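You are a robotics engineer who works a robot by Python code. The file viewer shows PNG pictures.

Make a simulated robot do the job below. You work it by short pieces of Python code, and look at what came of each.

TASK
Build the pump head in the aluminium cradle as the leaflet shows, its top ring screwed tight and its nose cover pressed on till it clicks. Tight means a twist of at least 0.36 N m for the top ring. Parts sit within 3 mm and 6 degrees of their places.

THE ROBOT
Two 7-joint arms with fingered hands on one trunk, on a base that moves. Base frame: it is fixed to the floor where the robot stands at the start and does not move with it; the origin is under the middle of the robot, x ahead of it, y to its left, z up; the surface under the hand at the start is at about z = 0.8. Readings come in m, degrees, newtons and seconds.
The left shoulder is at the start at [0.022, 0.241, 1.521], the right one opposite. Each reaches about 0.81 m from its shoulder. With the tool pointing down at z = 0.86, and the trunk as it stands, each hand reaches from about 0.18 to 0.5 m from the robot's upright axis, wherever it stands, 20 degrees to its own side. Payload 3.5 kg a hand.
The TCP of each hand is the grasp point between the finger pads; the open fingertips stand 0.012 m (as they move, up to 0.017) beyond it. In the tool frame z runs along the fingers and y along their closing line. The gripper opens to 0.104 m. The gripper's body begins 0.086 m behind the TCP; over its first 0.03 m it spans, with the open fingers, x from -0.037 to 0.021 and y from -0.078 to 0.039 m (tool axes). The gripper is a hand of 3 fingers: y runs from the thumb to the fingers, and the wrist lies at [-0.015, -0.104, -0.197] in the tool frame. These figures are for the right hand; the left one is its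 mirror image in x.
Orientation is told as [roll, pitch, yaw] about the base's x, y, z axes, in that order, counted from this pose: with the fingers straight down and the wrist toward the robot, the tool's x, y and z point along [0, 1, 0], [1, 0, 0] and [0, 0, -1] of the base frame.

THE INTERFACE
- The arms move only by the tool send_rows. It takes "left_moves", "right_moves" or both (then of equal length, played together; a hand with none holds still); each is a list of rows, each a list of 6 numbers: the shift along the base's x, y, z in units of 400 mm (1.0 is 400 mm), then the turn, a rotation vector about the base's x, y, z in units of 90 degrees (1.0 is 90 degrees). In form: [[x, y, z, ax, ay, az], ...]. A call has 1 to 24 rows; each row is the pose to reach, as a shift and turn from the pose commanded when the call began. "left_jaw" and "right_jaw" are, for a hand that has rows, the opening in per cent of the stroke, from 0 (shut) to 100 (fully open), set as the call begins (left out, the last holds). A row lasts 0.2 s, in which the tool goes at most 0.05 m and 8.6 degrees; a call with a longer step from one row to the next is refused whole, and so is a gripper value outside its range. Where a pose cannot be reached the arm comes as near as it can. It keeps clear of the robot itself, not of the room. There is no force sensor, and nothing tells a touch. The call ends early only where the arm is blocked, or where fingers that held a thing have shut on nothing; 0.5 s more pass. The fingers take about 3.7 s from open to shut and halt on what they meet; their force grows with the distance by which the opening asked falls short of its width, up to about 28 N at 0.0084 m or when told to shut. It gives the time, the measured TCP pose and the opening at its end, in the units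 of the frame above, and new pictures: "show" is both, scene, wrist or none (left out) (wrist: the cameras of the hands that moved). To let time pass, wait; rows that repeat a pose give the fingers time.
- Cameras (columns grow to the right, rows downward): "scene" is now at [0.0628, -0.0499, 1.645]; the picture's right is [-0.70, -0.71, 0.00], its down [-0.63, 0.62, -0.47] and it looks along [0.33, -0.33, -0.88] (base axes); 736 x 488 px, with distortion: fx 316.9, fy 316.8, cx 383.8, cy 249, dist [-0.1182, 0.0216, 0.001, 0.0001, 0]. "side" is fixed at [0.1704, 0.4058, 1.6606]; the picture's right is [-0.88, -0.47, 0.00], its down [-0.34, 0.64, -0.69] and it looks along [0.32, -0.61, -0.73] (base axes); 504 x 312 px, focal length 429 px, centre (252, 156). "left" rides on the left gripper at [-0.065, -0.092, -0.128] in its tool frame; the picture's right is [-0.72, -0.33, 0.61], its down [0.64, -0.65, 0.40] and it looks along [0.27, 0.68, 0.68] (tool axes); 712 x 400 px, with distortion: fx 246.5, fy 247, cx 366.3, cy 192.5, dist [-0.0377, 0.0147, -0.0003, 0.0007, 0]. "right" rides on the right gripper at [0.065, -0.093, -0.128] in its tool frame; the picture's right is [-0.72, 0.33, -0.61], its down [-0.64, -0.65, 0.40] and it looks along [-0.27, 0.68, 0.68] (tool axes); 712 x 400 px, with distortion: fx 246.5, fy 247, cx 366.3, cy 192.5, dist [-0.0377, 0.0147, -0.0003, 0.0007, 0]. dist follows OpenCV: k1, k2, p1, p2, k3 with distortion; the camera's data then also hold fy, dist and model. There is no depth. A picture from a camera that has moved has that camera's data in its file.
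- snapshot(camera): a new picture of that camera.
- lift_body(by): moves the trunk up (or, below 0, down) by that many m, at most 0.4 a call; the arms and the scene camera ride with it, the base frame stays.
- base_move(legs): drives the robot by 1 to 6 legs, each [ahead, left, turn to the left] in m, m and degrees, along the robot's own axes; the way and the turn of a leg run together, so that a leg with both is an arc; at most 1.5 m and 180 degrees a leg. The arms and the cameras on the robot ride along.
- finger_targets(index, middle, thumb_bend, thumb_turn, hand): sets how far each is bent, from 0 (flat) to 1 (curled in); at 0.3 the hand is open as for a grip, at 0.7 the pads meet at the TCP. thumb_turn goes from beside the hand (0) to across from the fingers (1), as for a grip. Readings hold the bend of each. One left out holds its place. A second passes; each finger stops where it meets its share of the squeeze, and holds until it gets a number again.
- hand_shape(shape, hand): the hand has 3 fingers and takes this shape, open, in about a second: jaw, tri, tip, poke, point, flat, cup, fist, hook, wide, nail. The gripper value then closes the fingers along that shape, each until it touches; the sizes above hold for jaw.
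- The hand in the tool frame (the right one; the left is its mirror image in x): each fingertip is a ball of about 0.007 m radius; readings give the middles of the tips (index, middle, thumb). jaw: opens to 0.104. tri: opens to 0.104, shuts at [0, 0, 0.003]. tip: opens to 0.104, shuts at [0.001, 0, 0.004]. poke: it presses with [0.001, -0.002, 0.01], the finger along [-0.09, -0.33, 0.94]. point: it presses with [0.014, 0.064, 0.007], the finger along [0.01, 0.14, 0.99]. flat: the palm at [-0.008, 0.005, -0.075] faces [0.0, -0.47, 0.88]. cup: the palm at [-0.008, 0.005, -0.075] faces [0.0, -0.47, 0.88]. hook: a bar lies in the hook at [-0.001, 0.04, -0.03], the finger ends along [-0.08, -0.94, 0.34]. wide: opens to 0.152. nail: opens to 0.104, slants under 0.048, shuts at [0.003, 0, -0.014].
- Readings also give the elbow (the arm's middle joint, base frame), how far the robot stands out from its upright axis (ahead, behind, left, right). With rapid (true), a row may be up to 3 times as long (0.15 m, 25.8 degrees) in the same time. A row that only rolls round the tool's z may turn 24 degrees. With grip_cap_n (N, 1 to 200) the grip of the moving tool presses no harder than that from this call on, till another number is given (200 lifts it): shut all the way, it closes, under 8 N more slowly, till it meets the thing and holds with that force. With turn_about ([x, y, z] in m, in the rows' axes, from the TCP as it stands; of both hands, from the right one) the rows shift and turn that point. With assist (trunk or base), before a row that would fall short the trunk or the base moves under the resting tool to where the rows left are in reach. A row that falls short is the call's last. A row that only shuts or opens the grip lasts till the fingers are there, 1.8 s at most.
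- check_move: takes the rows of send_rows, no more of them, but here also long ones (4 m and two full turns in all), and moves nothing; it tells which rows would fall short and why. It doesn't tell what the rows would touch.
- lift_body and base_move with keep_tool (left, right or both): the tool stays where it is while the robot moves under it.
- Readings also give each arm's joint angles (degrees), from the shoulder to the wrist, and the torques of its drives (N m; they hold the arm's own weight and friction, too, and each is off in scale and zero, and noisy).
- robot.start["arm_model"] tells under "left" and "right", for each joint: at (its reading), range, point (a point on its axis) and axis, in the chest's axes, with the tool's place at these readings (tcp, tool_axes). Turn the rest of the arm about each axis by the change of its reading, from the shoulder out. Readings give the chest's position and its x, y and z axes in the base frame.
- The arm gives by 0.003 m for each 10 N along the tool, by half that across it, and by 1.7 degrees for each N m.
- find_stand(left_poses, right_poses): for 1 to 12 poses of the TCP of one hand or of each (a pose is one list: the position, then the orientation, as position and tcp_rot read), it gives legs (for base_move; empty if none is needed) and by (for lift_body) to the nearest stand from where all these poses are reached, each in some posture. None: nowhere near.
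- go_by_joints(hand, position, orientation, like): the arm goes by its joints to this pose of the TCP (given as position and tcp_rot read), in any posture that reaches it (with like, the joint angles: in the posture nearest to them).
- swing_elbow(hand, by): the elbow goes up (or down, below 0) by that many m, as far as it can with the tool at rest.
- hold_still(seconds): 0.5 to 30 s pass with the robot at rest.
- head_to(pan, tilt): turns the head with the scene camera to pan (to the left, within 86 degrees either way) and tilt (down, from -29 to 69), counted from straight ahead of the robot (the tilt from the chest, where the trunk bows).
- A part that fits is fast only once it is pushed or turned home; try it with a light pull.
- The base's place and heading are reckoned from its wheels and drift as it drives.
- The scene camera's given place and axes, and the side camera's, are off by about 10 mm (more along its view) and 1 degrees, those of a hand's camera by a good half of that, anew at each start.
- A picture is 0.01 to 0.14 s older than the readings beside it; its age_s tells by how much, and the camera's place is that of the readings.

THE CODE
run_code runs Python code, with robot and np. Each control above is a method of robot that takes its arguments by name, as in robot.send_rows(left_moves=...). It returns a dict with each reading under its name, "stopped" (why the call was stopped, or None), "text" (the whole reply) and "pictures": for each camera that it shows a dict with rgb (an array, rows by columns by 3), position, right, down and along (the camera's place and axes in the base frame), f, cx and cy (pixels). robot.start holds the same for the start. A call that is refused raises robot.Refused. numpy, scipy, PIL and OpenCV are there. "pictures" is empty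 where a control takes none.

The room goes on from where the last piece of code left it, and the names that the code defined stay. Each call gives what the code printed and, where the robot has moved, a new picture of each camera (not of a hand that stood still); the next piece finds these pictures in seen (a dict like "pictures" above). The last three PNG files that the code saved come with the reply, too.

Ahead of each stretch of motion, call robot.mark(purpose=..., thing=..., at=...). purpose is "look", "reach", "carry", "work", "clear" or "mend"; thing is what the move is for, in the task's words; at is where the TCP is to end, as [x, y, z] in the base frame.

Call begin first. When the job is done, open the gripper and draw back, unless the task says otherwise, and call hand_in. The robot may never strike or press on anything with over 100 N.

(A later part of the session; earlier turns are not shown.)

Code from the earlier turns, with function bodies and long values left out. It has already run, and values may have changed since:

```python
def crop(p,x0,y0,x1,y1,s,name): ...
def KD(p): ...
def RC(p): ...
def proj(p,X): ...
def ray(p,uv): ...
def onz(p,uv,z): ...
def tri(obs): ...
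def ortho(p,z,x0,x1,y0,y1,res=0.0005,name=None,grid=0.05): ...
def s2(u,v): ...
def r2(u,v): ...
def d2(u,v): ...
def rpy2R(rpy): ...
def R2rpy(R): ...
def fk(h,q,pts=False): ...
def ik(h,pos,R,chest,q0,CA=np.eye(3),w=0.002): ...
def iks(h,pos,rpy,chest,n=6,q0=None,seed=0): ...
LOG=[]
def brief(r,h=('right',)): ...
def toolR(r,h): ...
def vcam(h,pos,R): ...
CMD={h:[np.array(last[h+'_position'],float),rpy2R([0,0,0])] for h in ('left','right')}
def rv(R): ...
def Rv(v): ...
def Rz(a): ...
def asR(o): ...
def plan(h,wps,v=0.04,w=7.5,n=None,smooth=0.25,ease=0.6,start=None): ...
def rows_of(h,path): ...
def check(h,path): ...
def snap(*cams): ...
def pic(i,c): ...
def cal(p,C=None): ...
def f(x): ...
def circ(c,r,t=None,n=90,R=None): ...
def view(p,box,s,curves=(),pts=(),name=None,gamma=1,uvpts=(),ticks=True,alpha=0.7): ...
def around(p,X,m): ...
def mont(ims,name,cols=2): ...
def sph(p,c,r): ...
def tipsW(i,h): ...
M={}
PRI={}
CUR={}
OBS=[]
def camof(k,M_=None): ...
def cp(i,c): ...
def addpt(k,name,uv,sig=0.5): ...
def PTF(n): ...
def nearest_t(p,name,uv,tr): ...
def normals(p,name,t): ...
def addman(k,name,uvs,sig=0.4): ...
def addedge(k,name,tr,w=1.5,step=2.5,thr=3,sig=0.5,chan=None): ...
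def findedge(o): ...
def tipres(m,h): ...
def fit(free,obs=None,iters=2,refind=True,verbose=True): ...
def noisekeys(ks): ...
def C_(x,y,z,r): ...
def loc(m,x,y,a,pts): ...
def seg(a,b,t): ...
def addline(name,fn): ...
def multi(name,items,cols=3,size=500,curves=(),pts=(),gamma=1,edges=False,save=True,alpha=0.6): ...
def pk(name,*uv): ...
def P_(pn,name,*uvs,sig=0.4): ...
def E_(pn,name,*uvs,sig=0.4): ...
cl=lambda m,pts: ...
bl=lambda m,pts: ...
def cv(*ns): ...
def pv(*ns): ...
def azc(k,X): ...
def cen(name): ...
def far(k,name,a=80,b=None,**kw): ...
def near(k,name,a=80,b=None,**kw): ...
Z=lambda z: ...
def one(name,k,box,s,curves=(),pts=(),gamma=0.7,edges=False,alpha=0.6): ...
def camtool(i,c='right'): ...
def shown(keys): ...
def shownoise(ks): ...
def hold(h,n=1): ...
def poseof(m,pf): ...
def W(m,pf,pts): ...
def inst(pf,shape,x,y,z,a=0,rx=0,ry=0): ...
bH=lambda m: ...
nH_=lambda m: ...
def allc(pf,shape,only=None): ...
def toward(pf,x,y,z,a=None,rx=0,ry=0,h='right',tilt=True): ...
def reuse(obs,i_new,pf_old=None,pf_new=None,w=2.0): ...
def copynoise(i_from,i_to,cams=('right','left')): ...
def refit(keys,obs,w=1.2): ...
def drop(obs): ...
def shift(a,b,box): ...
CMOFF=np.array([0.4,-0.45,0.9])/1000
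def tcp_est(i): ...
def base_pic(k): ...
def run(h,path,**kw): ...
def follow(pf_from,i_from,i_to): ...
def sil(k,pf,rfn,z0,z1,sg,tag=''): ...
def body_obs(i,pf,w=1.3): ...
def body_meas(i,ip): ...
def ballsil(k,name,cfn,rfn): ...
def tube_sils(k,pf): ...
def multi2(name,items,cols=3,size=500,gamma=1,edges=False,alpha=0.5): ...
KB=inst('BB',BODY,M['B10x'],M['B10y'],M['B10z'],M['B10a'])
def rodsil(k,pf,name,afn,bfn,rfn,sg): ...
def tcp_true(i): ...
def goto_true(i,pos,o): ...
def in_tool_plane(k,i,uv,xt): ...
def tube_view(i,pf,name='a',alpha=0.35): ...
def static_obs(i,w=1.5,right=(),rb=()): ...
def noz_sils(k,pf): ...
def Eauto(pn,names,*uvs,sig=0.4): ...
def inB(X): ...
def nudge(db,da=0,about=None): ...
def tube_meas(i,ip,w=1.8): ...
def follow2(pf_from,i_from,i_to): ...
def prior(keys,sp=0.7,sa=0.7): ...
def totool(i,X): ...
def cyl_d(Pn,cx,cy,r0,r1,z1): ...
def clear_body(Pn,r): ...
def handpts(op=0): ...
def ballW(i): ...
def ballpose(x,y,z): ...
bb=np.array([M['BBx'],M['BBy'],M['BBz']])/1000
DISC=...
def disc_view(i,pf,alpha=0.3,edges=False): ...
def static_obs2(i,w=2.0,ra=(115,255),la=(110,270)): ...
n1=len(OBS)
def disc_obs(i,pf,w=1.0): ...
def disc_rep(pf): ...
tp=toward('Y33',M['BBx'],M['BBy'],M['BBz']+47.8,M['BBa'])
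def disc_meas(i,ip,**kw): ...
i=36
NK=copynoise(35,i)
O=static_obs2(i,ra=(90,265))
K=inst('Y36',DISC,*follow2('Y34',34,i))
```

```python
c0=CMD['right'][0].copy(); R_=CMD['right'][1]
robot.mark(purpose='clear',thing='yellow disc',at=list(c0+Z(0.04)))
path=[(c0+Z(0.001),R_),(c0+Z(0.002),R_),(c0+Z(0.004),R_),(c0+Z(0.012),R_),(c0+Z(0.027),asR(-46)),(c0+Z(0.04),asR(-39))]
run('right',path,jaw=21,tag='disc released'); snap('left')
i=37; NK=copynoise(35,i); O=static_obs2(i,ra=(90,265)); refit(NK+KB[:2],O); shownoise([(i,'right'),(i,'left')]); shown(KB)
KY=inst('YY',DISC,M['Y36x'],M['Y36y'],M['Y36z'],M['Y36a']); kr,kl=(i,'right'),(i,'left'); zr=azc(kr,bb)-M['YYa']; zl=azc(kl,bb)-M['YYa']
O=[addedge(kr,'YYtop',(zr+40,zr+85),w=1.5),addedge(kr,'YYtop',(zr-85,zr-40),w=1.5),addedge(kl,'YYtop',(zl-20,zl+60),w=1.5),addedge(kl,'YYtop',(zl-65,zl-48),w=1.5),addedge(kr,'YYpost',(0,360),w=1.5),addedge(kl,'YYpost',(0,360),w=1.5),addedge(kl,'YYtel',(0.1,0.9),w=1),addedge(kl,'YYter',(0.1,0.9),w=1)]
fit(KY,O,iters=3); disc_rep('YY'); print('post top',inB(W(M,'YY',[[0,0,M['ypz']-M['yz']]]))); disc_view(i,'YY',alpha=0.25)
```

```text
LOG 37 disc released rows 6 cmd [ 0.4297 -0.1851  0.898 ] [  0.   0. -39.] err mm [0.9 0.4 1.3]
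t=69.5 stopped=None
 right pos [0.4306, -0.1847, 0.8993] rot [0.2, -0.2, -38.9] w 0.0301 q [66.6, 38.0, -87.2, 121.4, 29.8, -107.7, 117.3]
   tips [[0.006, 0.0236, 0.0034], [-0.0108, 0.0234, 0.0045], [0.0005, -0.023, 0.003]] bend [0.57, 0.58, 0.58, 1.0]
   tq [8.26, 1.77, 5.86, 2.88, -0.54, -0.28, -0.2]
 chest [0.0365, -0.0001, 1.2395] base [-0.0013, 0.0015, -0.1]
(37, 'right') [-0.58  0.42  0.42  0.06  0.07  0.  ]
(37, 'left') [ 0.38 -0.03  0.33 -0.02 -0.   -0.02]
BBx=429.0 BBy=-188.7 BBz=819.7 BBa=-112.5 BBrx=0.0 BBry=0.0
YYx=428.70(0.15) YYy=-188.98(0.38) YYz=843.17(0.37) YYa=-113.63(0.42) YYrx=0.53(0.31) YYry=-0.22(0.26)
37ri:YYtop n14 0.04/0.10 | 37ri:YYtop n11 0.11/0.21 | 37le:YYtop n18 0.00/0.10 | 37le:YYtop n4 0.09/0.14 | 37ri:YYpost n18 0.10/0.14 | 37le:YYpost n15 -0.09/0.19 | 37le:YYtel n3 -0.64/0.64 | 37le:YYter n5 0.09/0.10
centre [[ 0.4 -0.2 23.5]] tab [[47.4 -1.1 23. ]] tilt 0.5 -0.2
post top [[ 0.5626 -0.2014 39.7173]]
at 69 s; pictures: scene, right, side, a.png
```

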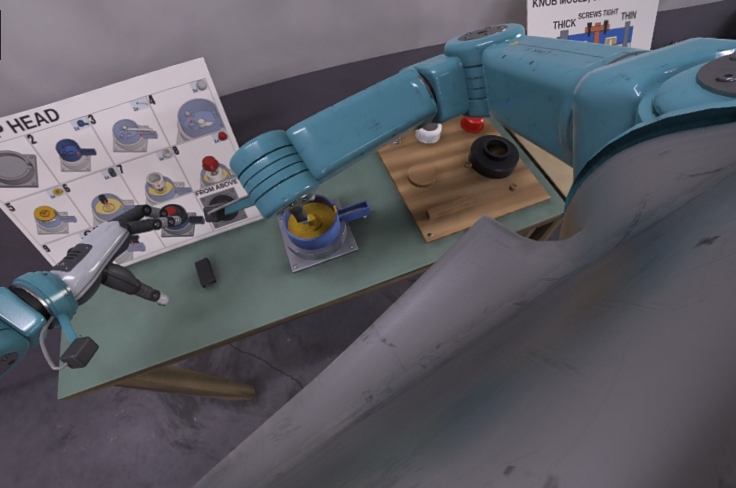

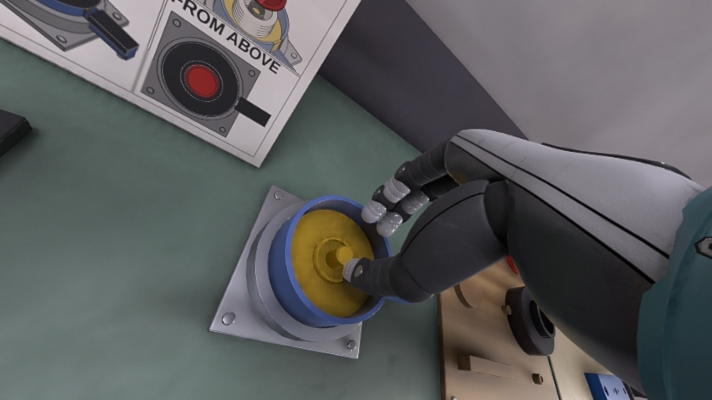

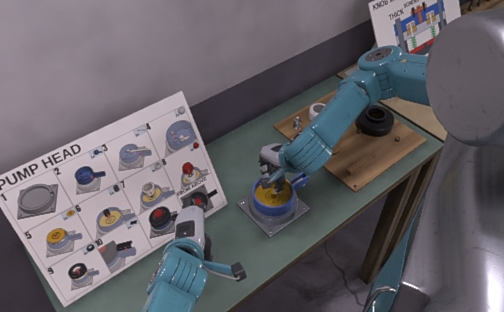

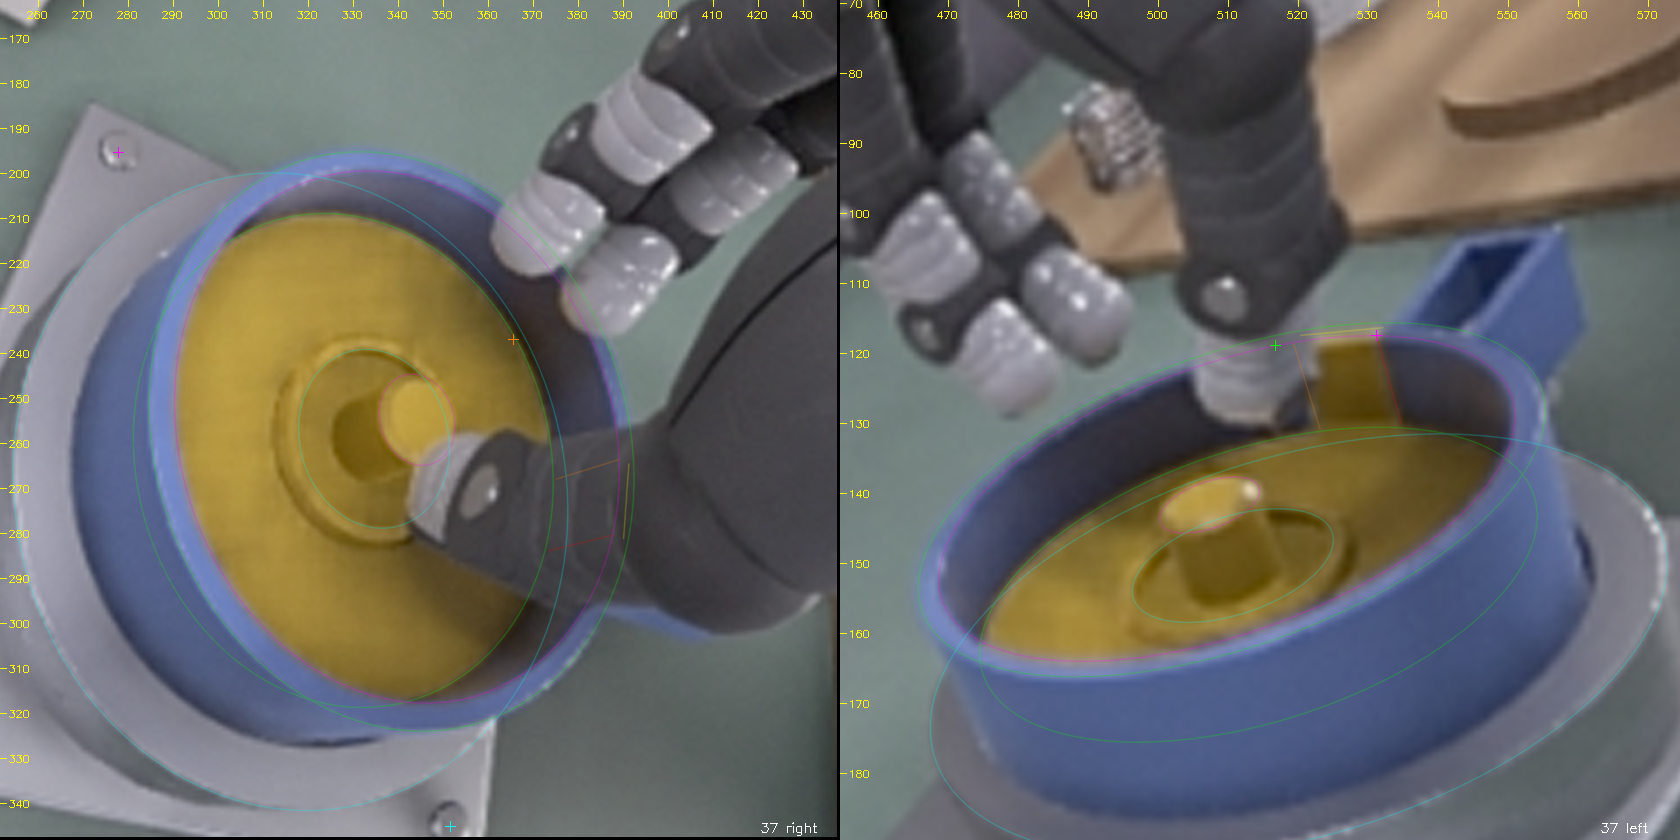

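```python
obs=[((16,'right'),(260+(287-1.5)/4,165+(167-1.5)/4)),((17,'right'),(260+(306-1.5)/4,165+(164-1.5)/4)),((19,'right'),(260+(405-1.5)/4,165+(91-1.5)/4)),((20,'right'),(260+(250-1.5)/4,165+(190-1.5)/4)),((28,'right'),(342.2,240))]
X,e=tri([(camof(k),u) for k,u in obs]); print(inB(X),e)
for k,u in obs:
    print(k,[ (z,inB(onz(camof(k),u,(M['BBz']+z)/1000))[0,:2].round(1).tolist()) for z in(18,20)])
for k,u in [((16,'right'),(260+(343-1.5)/4,165+(561-1.5)/4)),((20,'right'),(260+(300-1.5)/4,165+(573-1.5)/4))]:
    print(k,[ (z,inB(onz(camof(k),u,(M['BBz']+z)/1000))[0,:2].round(1).tolist()) for z in(18,20)])
cs=[W(M,'BB',circ([sx*28.8,sy*28.8,z],4)) for sx in(1,-1) for sy in(1,-1) for z in(3,20)]
multi2('a',[((20,'right'),bb+Z(0.02),60,cs,[]),((9,'right'),(345,245),70,[W(M,'B9',circ([sx*28.8,sy*28.8,z],4)) for sx in(1,-1) for sy in(1,-1) for z in(3,20)],[])],cols=2,size=840,gamma=0.55,alpha=0.3)
multi2('b',[((28,'right'),(265,65),65,[],[]),((25,'right'),(90,55),65,[],[])],cols=2,size=840,gamma=0.9)
```

```text
[[-28.4606  28.1515  19.4997]] [np.float64(0.6), np.float64(0.3), np.float64(0.3), np.float64(0.6), np.float64(0.5)]
(16, 'right') [(18, [-28.1, 28.6]), (20, [-28.4, 27.0])]
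(17, 'right') [(18, [-28.2, 29.0]), (20, [-28.6, 27.3])]
(19, 'right') [(18, [-27.8, 29.8]), (20, [-28.2, 27.6])]
(20, 'right') [(18, [-28.3, 29.9]), (20, [-28.6, 28.5])]
(28, 'right') [(18, [-28.8, 29.6]), (20, [-28.8, 28.2])]
(16, 'right') [(18, [29.0, -27.6]), (20, [28.0, -28.5])]
(20, 'right') [(18, [28.9, -27.2]), (20, [27.9, -28.1])]
at 69 s; pictures: a.png, b.png
```

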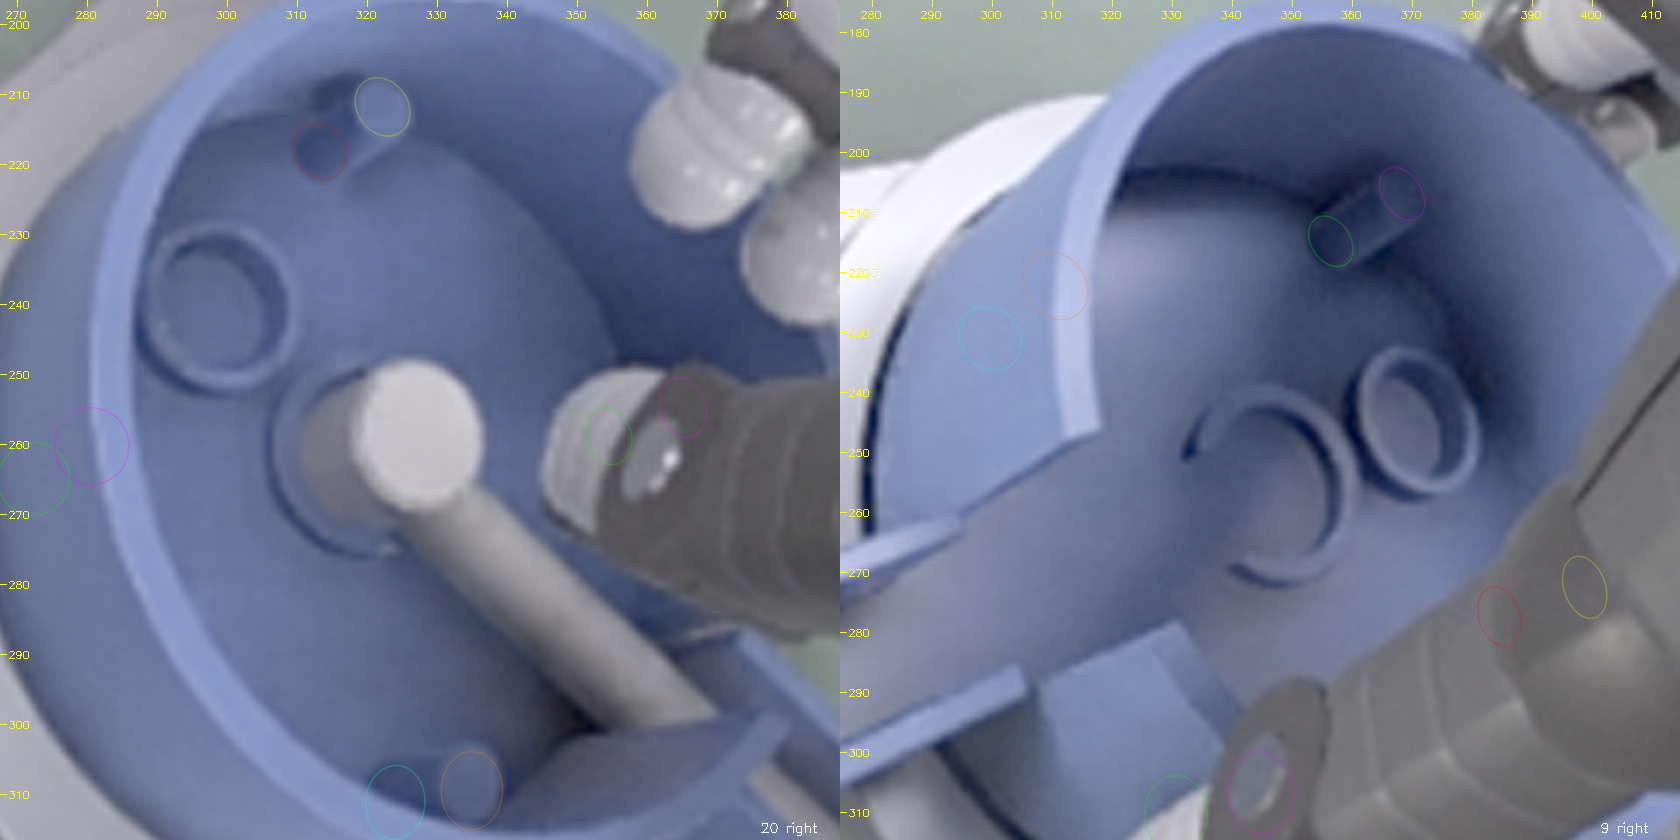

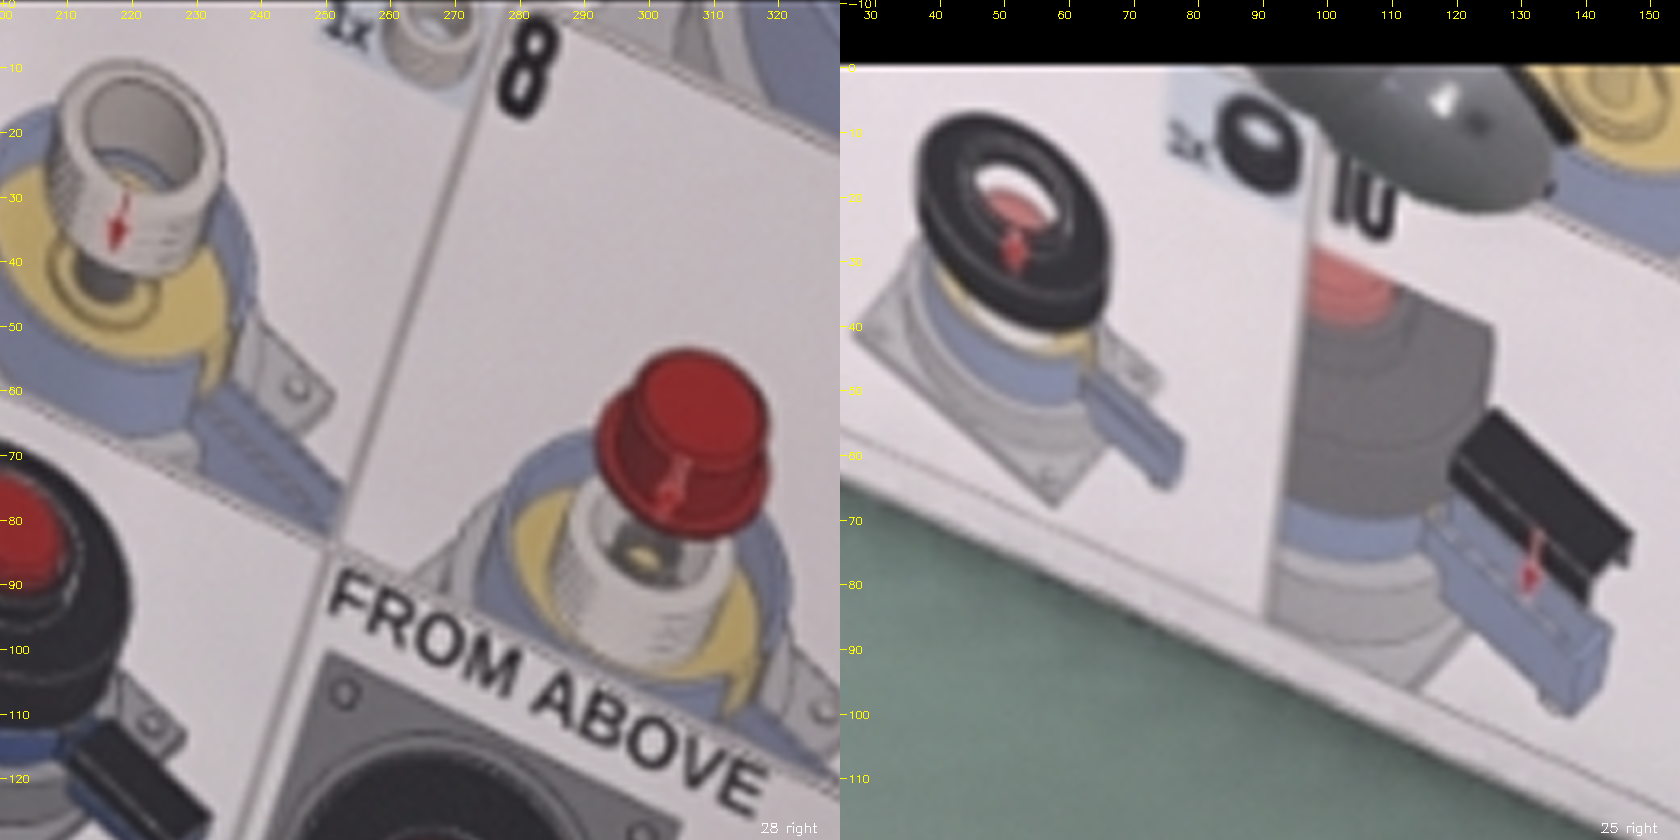

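```python
sp=np.array([M['sx'],M['sy'],0])/1000
psi=-20; Rg=asR(psi); g=sp+Z(0.8315)+Rg@[0.0022,0.0007,0]
c0=CMD['right'][0].copy()
path=plan('right',[(g*[1,1,0]*0.87+c0*[1,1,0]*0.13+Z(0.89),psi-2),(g+Z(0.026),psi,0.025)],v=0.045)
txt=robot.check_move(right_moves=rows_of('right',path+[(g,Rg)]))['text']; print(len(path),txt)
if 'every row' in txt:
    robot.mark(purpose='reach',thing='spring',at=list(g))
    run('right',path,jaw=22,tag='above spring'); snap('left')
    i=len(LOG)-1; k=(i,'right')
    CUR['wbot']=C_('wx','wy','dz','wro')
    addline('bAB',lambda m:(CUR['A'](m)[0],CUR['B'](m)[0])); addline('bAC',lambda m:(CUR['A'](m)[0],CUR['C'](m)[0]))
    one('a',k,(230,150,500,400),4.5,cv('wout','win','stop','sbot','bAB','bAC'),pv('A'),gamma=0.7,alpha=0.35)
```

```text
9 every row is in reach
right fingertips at the last pose, as now bent (base frame): [[0.517, -0.478, 0.828], [0.511, -0.494, 0.828], [0.472, -0.468, 0.829]]
LOG 38 above spring rows 9 cmd [ 0.4925 -0.4754  0.8575] [  0.   0. -20.] err mm [-0.6 -1.1 -0.4]
t=71.6 stopped=None
 right pos [0.4919, -0.4765, 0.8571] rot [0.0, 0.1, -20.2] w 0.0322 q [66.7, 74.3, -89.7, 94.3, 40.9, -41.0, 67.3]
   tips [[0.0061, 0.0234, 0.0037], [-0.0108, 0.0244, 0.0041], [-0.0007, -0.0241, 0.0034]] bend [0.57, 0.57, 0.58, 1.0]
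   tq [5.94, 8.15, 6.66, 1.19, -0.48, 0.21, -0.16]
 chest [0.0365, -0.0005, 1.2403] base [-0.0013, 0.0015, -0.1]
code11:17: RuntimeWarning: invalid value encountered in cast
  uv=T(proj(p,c)); cv2.polylines(ov,[np.round(uv*16).astype(np.int32)],False,cols[i%6],1,cv2.LINE_AA,4)
at 72 s; pictures: scene, right, side, a.png
```

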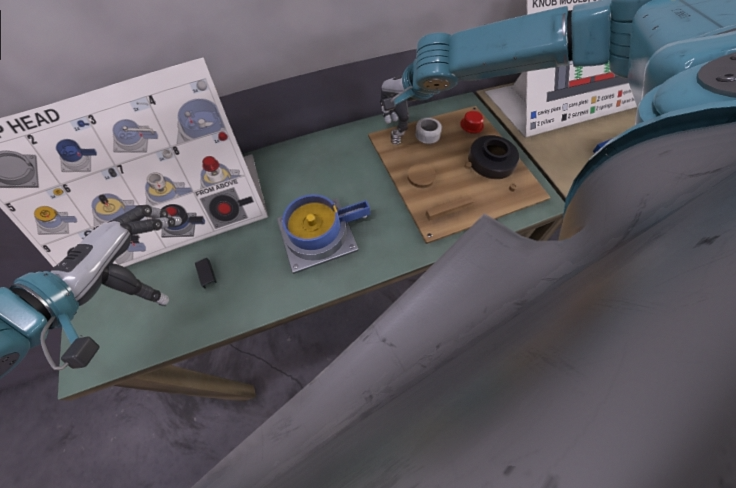

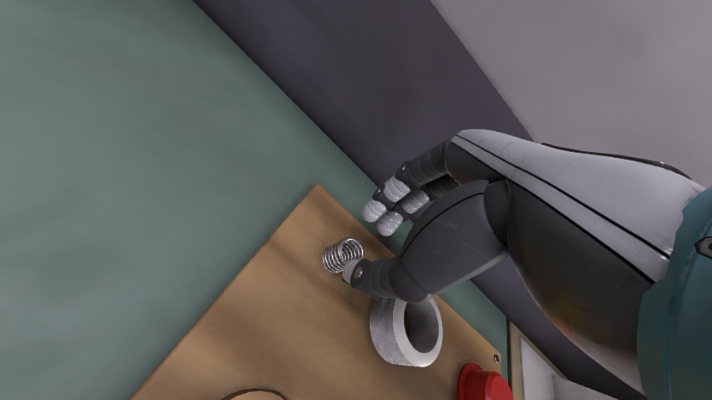

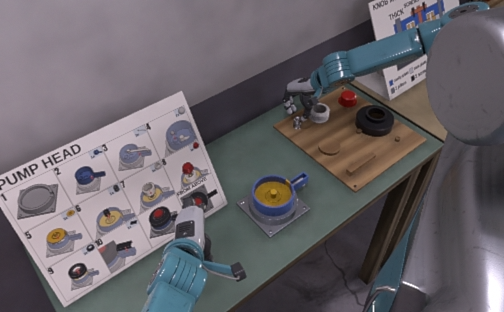

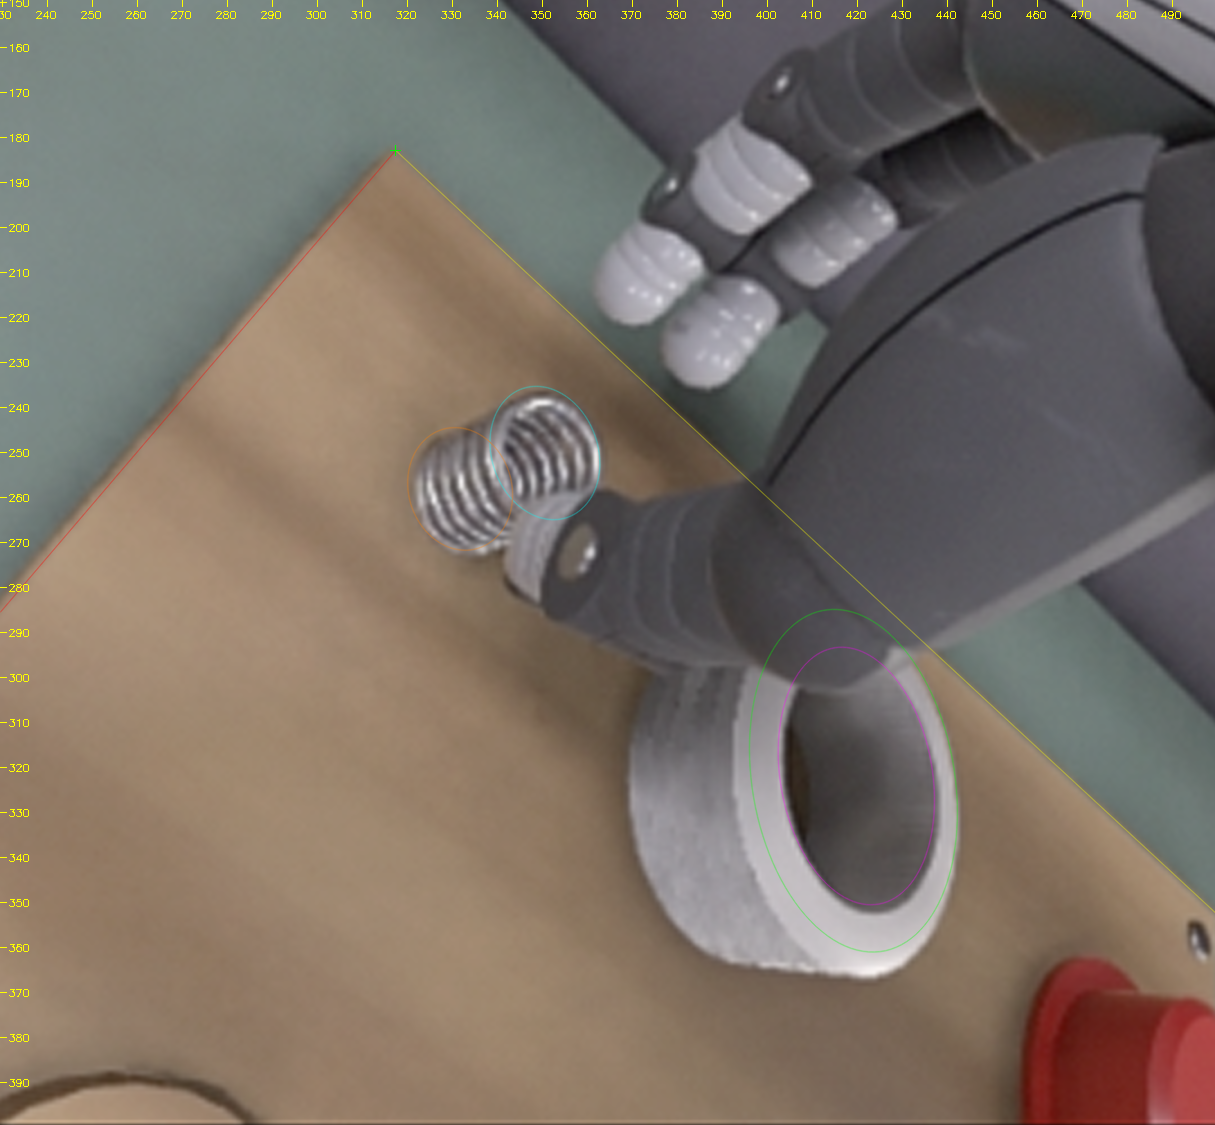

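```python
i=38; k=(i,'right'); n0=len(OBS)
far(k,'win',60,200,w=2.5,step=4); P_('a','A',(393,152)); E_('a','stop',(540,391),(601,460),(495,440)); E_('a','sbot',(412,490),(465,555),(440,434))
refit(noisekeys([k]),OBS[n0:]); shownoise([k])
tp=goto_true(i,g,psi); print(g,tp[0])
run('right',plan('right',[tp],v=0.012),tag='at spring',show='wrist')
i=39; k=(i,'right'); O=[far(k,'win',60,200,w=2.5,step=4),addedge(k,'bAC',(0.01,0.1),w=2.5),addedge(k,'bAB',(0.01,0.4),w=2.5,sig=1.5)]; refit(noisekeys([k]),O); shownoise([k])
pt=totool(i,sp+Z(M['sz']/1000))[0]; print('spring top in tool',pt)
if abs(pt[0]+2.2)<1.8 and abs(pt[1]+0.7)<1.8:
    run('right',hold('right'),jaw=0,grip_cap_n=6,tag='grip spring',show='wrist'); snap('left')
    multi2('a',[((39,'right'),(360,240),42,['stop','sbot'],[]),((40,'right'),(360,240),42,['stop','sbot'],[]),((40,'left'),sp+Z(0.83),28,['stop','sbot'],[])],cols=3,size=560,gamma=0.8,alpha=0.3)
else: multi2('a',[((39,'right'),(360,240),42,['stop','sbot'],[])],cols=1,size=560,gamma=0.8,alpha=0.3)
```

```text
(38, 'right') [-0.45 -0.46  0.62 -0.06  0.05 -0.01]
[ 0.4925 -0.4754  0.8315] [ 0.4919 -0.4749  0.832 ]
LOG 39 at spring rows 3 cmd [ 0.4919 -0.4749  0.832 ] [  0.   0. -20.] err mm [ 0.1 -0.8 -0. ]
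t=72.6 stopped=None
 right pos [0.492, -0.4757, 0.832] rot [-0.1, 0.0, -20.3] w 0.0322 q [63.6, 71.8, -89.9, 91.1, 37.4, -38.5, 70.4]
   tips [[0.0061, 0.0234, 0.0037], [-0.0108, 0.0244, 0.0041], [-0.0007, -0.0241, 0.0034]] bend [0.57, 0.57, 0.58, 1.0]
   tq [5.96, 7.54, 6.31, 0.62, -0.37, 0.29, -0.2]
 chest [0.0364, -0.0004, 1.2403] base [-0.0013, 0.0015, -0.1]
(39, 'right') [ 0.1   0.82  2.09 -0.07  0.01 -0.04]
spring top in tool [-0.5989 -1.5307 -3.5159]
LOG 40 grip spring rows 1 cmd [ 0.4919 -0.4749  0.832 ] [  0.   0. -20.] err mm [ 0.1 -0.8 -0. ]
t=74.0 stopped=None
 right pos [0.492, -0.4757, 0.832] rot [-0.1, 0.0, -20.3] w 0.0153 q [63.6, 71.8, -89.9, 91.1, 37.4, -38.5, 70.4]
   tips [[0.0053, 0.0128, 0.0045], [-0.0113, 0.014, 0.0039], [0.0011, -0.0168, 0.0017]] bend [0.65, 0.65, 0.62, 1.0]
   tq [6.41, 7.78, 6.32, 0.86, -0.37, 0.23, -0.19]
 chest [0.0365, -0.0004, 1.2403] base [-0.0013, 0.0015, -0.1]
at 74 s; pictures: scene, right, side, a.png
```

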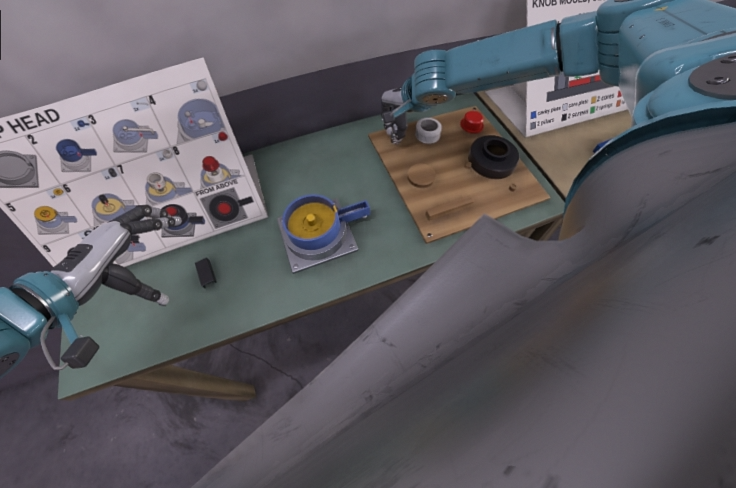

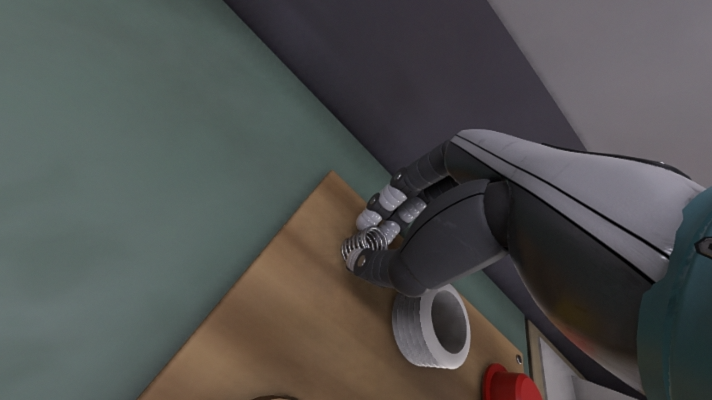

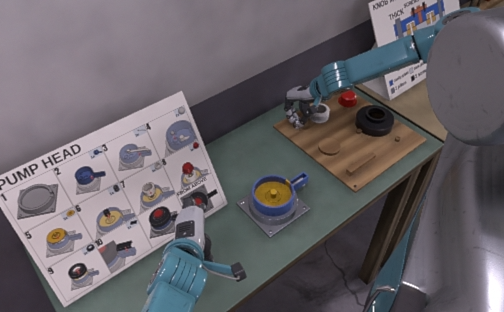

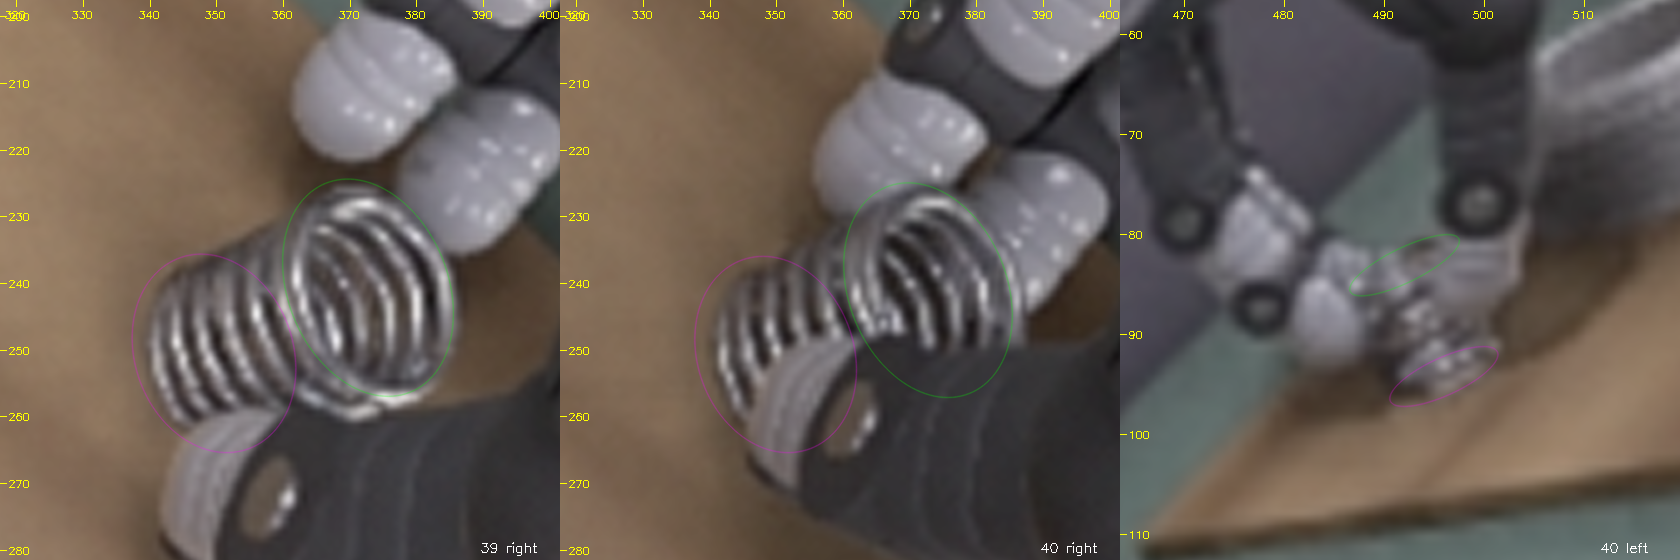

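```python
M['sH']=M['sz']-M['dz']
SPR=dict(top=('c',lambda m:(0,0,m['sH'],m['sr'])),bot=('c',lambda m:(0,0,0,m['sr'])))
sT=np.array([-2.0,-1.0,24.5])   # spring's foot in the tool frame
post=W(M,'YY',[[0,0,M['ypz']-M['yz']]])[0]
Rp=asR(-14); e=post+Z(0.008)-Rp@sT/1000-CMOFF
c0=CMD['right'][0].copy()
robot.mark(purpose='carry',thing='spring',at=list(e-Z(0.024)))
path=plan('right',[(c0+Z(0.02),None,0.012),(c0+[-0.005,0.025,0.065],None,0.03),(e+Z(0.014),Rp),(e,Rp,0.012)],v=0.04,smooth=0.15)
run('right',path,tag='spring above post'); snap('left')
i=41; NK=copynoise(37,i,('left',))+noisekeys([(i,'right')]); O=static_obs2(i,ra=(90,265)); refit(NK,O); shownoise([(i,'right'),(i,'left')])
t,R=tcp_true(i); K=inst('S41',SPR,*(t*1000+R@sT))
def spr_sils(k,pf): return [sil(k,pf,lambda m:m['sr'],0,27,sg) for sg in(1,-1)]
def spr_view(i,pf,alpha=0.3):
    multi2('a',[(k,X,mg,[pf+'top',pf+'bot']+spr_sils(k,pf)+['YYpost','YYwi','BBinn'],[]) for k,X,mg in[((i,'right'),(355,248),35),((i,'left'),(507,132),28)]],cols=2,size=840,gamma=0.8,alpha=alpha)
spr_view(i,'S41')
```

```text
LOG 41 spring above post rows 13 cmd [ 0.4297 -0.187   0.891 ] [  0.   0. -14.] err mm [0.1 0.6 0.2]
t=77.1 stopped=None
 right pos [0.4298, -0.1864, 0.8912] rot [-0.2, 0.3, -14.2] w 0.0139 q [66.5, 47.2, -89.6, 125.9, 24.8, -88.5, 96.3]
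   tips [[0.0053, 0.0128, 0.0045], [-0.0113, 0.014, 0.0039], [0.0002, -0.0169, 0.0022]] bend [0.66, 0.65, 0.63, 1.0]
   tq [7.12, 3.11, 5.67, 2.62, -0.79, 0.07, -0.19]
 chest [0.0364, -0.0004, 1.2403] base [-0.0013, 0.0015, -0.1]
(41, 'right') [-0.09 -0.59  0.32  0.01  0.1   0.01]
(41, 'left') [ 0.42 -0.05  0.39 -0.01  0.   -0.04]
at 77 s; pictures: scene, right, side, a.png
```

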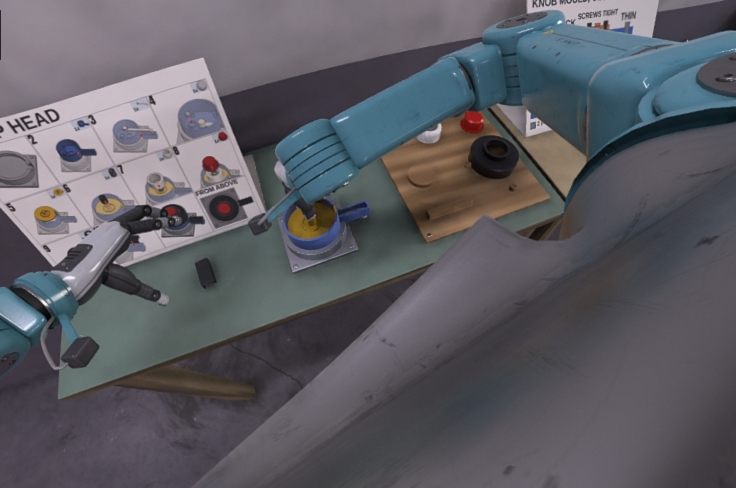

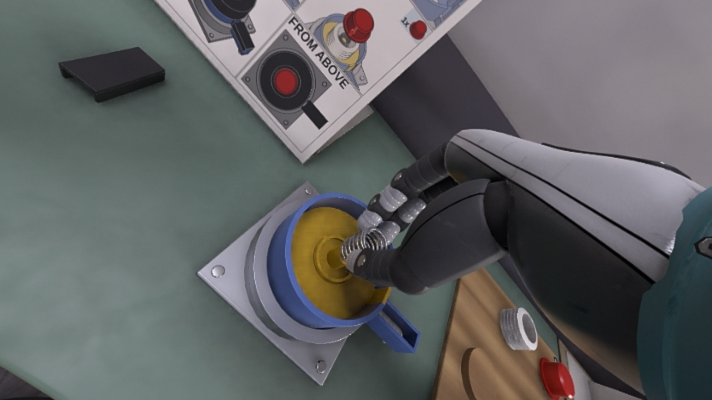

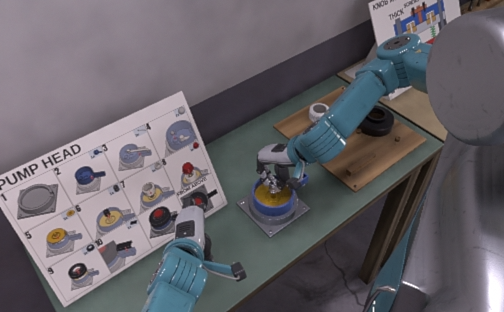

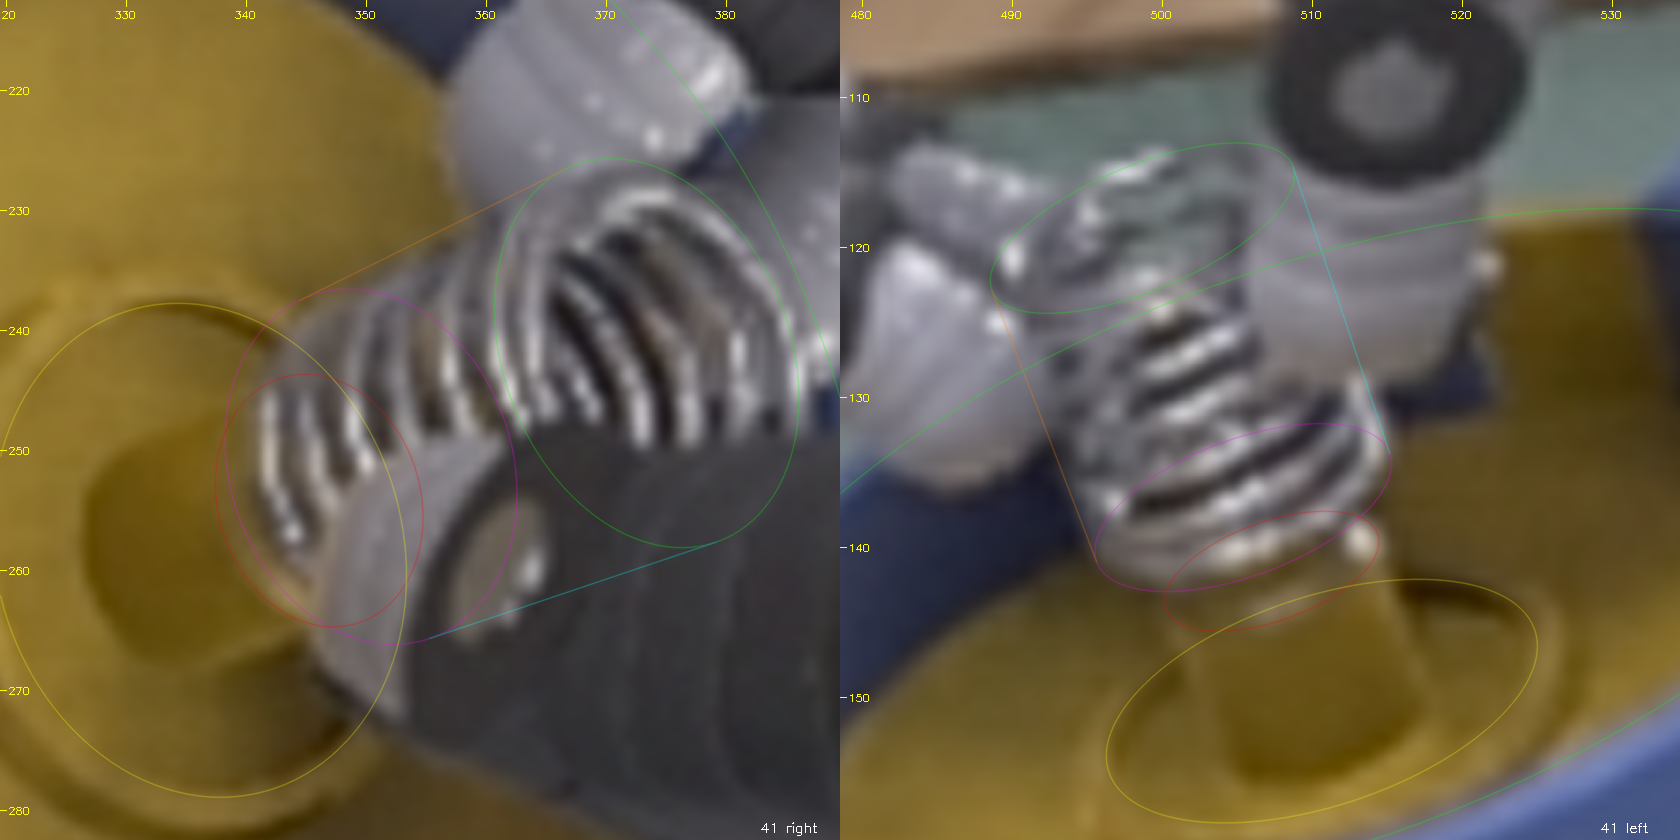

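```python
n0=len(OBS); kr,kl=(41,'right'),(41,'left')
Eauto('a',spr_sils(kl,'S41'),(1068,480),(1093,550),(1363,385)); Eauto('a',spr_sils(kr,'S41'),(310,308),(450,240),(560,178))
E_('a','S41bot',(1160,587),(1300,548),(1387,460),(245,420),(272,545)); E_('a','S41top',(997,275),(1150,150),(1250,143),(640,165),(810,380),(490,330))
PRI['sr']=(11,0.3); PRI['sH']=(27,1)
fit([k for k in K if k[-1]!='a']+['sr','sH'],OBS[n0:],iters=3)
print('foot',inB(W(M,'S41',[[0,0,0]])),'top',inB(W(M,'S41',[[0,0,27]])),'post',inB(post)); spr_view(41,'S41')
```

```text
S41x=429.50(0.28) S41y=-189.93(0.45) S41z=866.61(0.49) S41rx=-3.10(0.85) S41ry=-1.73(0.90) sr=11.05(0.16) sH=27.00(0.51)
41le:S41silleft-1 n1 -0.12/0.12 | 41le:S41silleft-1 n1 -0.09/0.09 | 41le:S41silleft1 n1 0.05/0.05 | 41ri:S41silright-1 n1 0.16/0.16 | 41ri:S41silright-1 n1 -0.24/0.24 | 41ri:S41silright-1 n1 0.08/0.08 | 41le:S41bot n3 -0.17/0.17 | 41ri:S41bot n2 0.02/0.14 | 41le:S41top n3 0.26/0.26 | 41ri:S41top n3 -0.10/0.10
foot [[ 0.9718  0.9007 46.9217]] top [[-0.0635 -0.4123 73.8699]] post [[ 0.5626 -0.2014 39.7173]]
at 77 s; pictures: a.png
```

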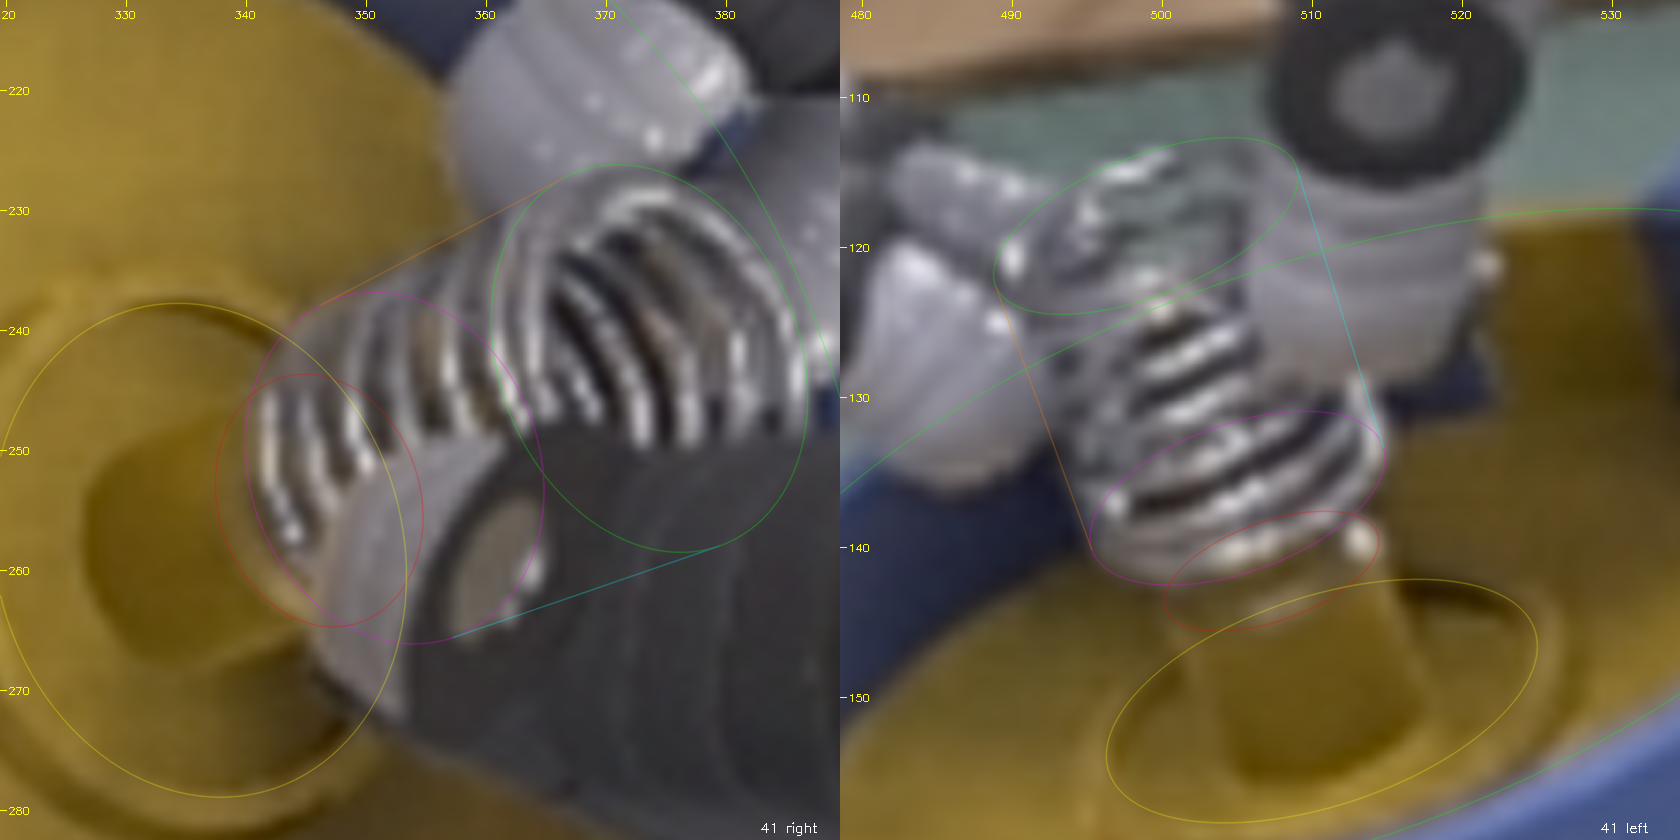

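```python
tp=toward('S41',post[0]*1000,post[1]*1000,post[2]*1000+2,rx=-0.7,ry=-0.4)
run('right',plan('right',[tp],n=2),tag='spring at post',show='wrist'); snap('left')
i=42; NK=copynoise(41,i); O=static_obs2(i,ra=(90,265)); refit(NK,O); shownoise([(i,'right'),(i,'left')])
K=inst('S42',SPR,*follow2('S41',41,i)); print('foot',inB(W(M,'S42',[[0,0,0]])),'top',inB(W(M,'S42',[[0,0,27]])),'post',inB(post)); spr_view(i,'S42')
```

```text
LOG 42 spring at post rows 2 cmd [ 0.4294 -0.1872  0.8859] [  2.    1.9 -14. ] err mm [ 0.2 -0.8 -0.6]
t=77.8 stopped=None
 right pos [0.4296, -0.188, 0.8853] rot [1.8, 1.8, -14.1] w 0.0136 q [65.7, 48.7, -88.9, 125.2, 25.8, -84.8, 96.1]
   tips [[0.0055, 0.0121, 0.0039], [-0.0124, 0.0142, 0.0043], [0.0002, -0.0169, 0.0022]] bend [0.66, 0.65, 0.63, 1.0]
   tq [7.33, 2.83, 5.99, 2.73, -0.69, 0.07, -0.21]
 chest [0.0364, -0.0004, 1.2403] base [-0.0013, 0.0015, -0.1]
(42, 'right') [ 0.07 -0.36  0.76  0.01  0.05  0.01]
(42, 'left') [ 0.5   0.    0.48 -0.01 -0.   -0.03]
foot [[ 1.2042  0.5629 41.3088]] top [[ 0.9827  0.0918 68.3038]] post [[ 0.5626 -0.2014 39.7173]]
at 78 s; pictures: scene, right, side, a.png
```

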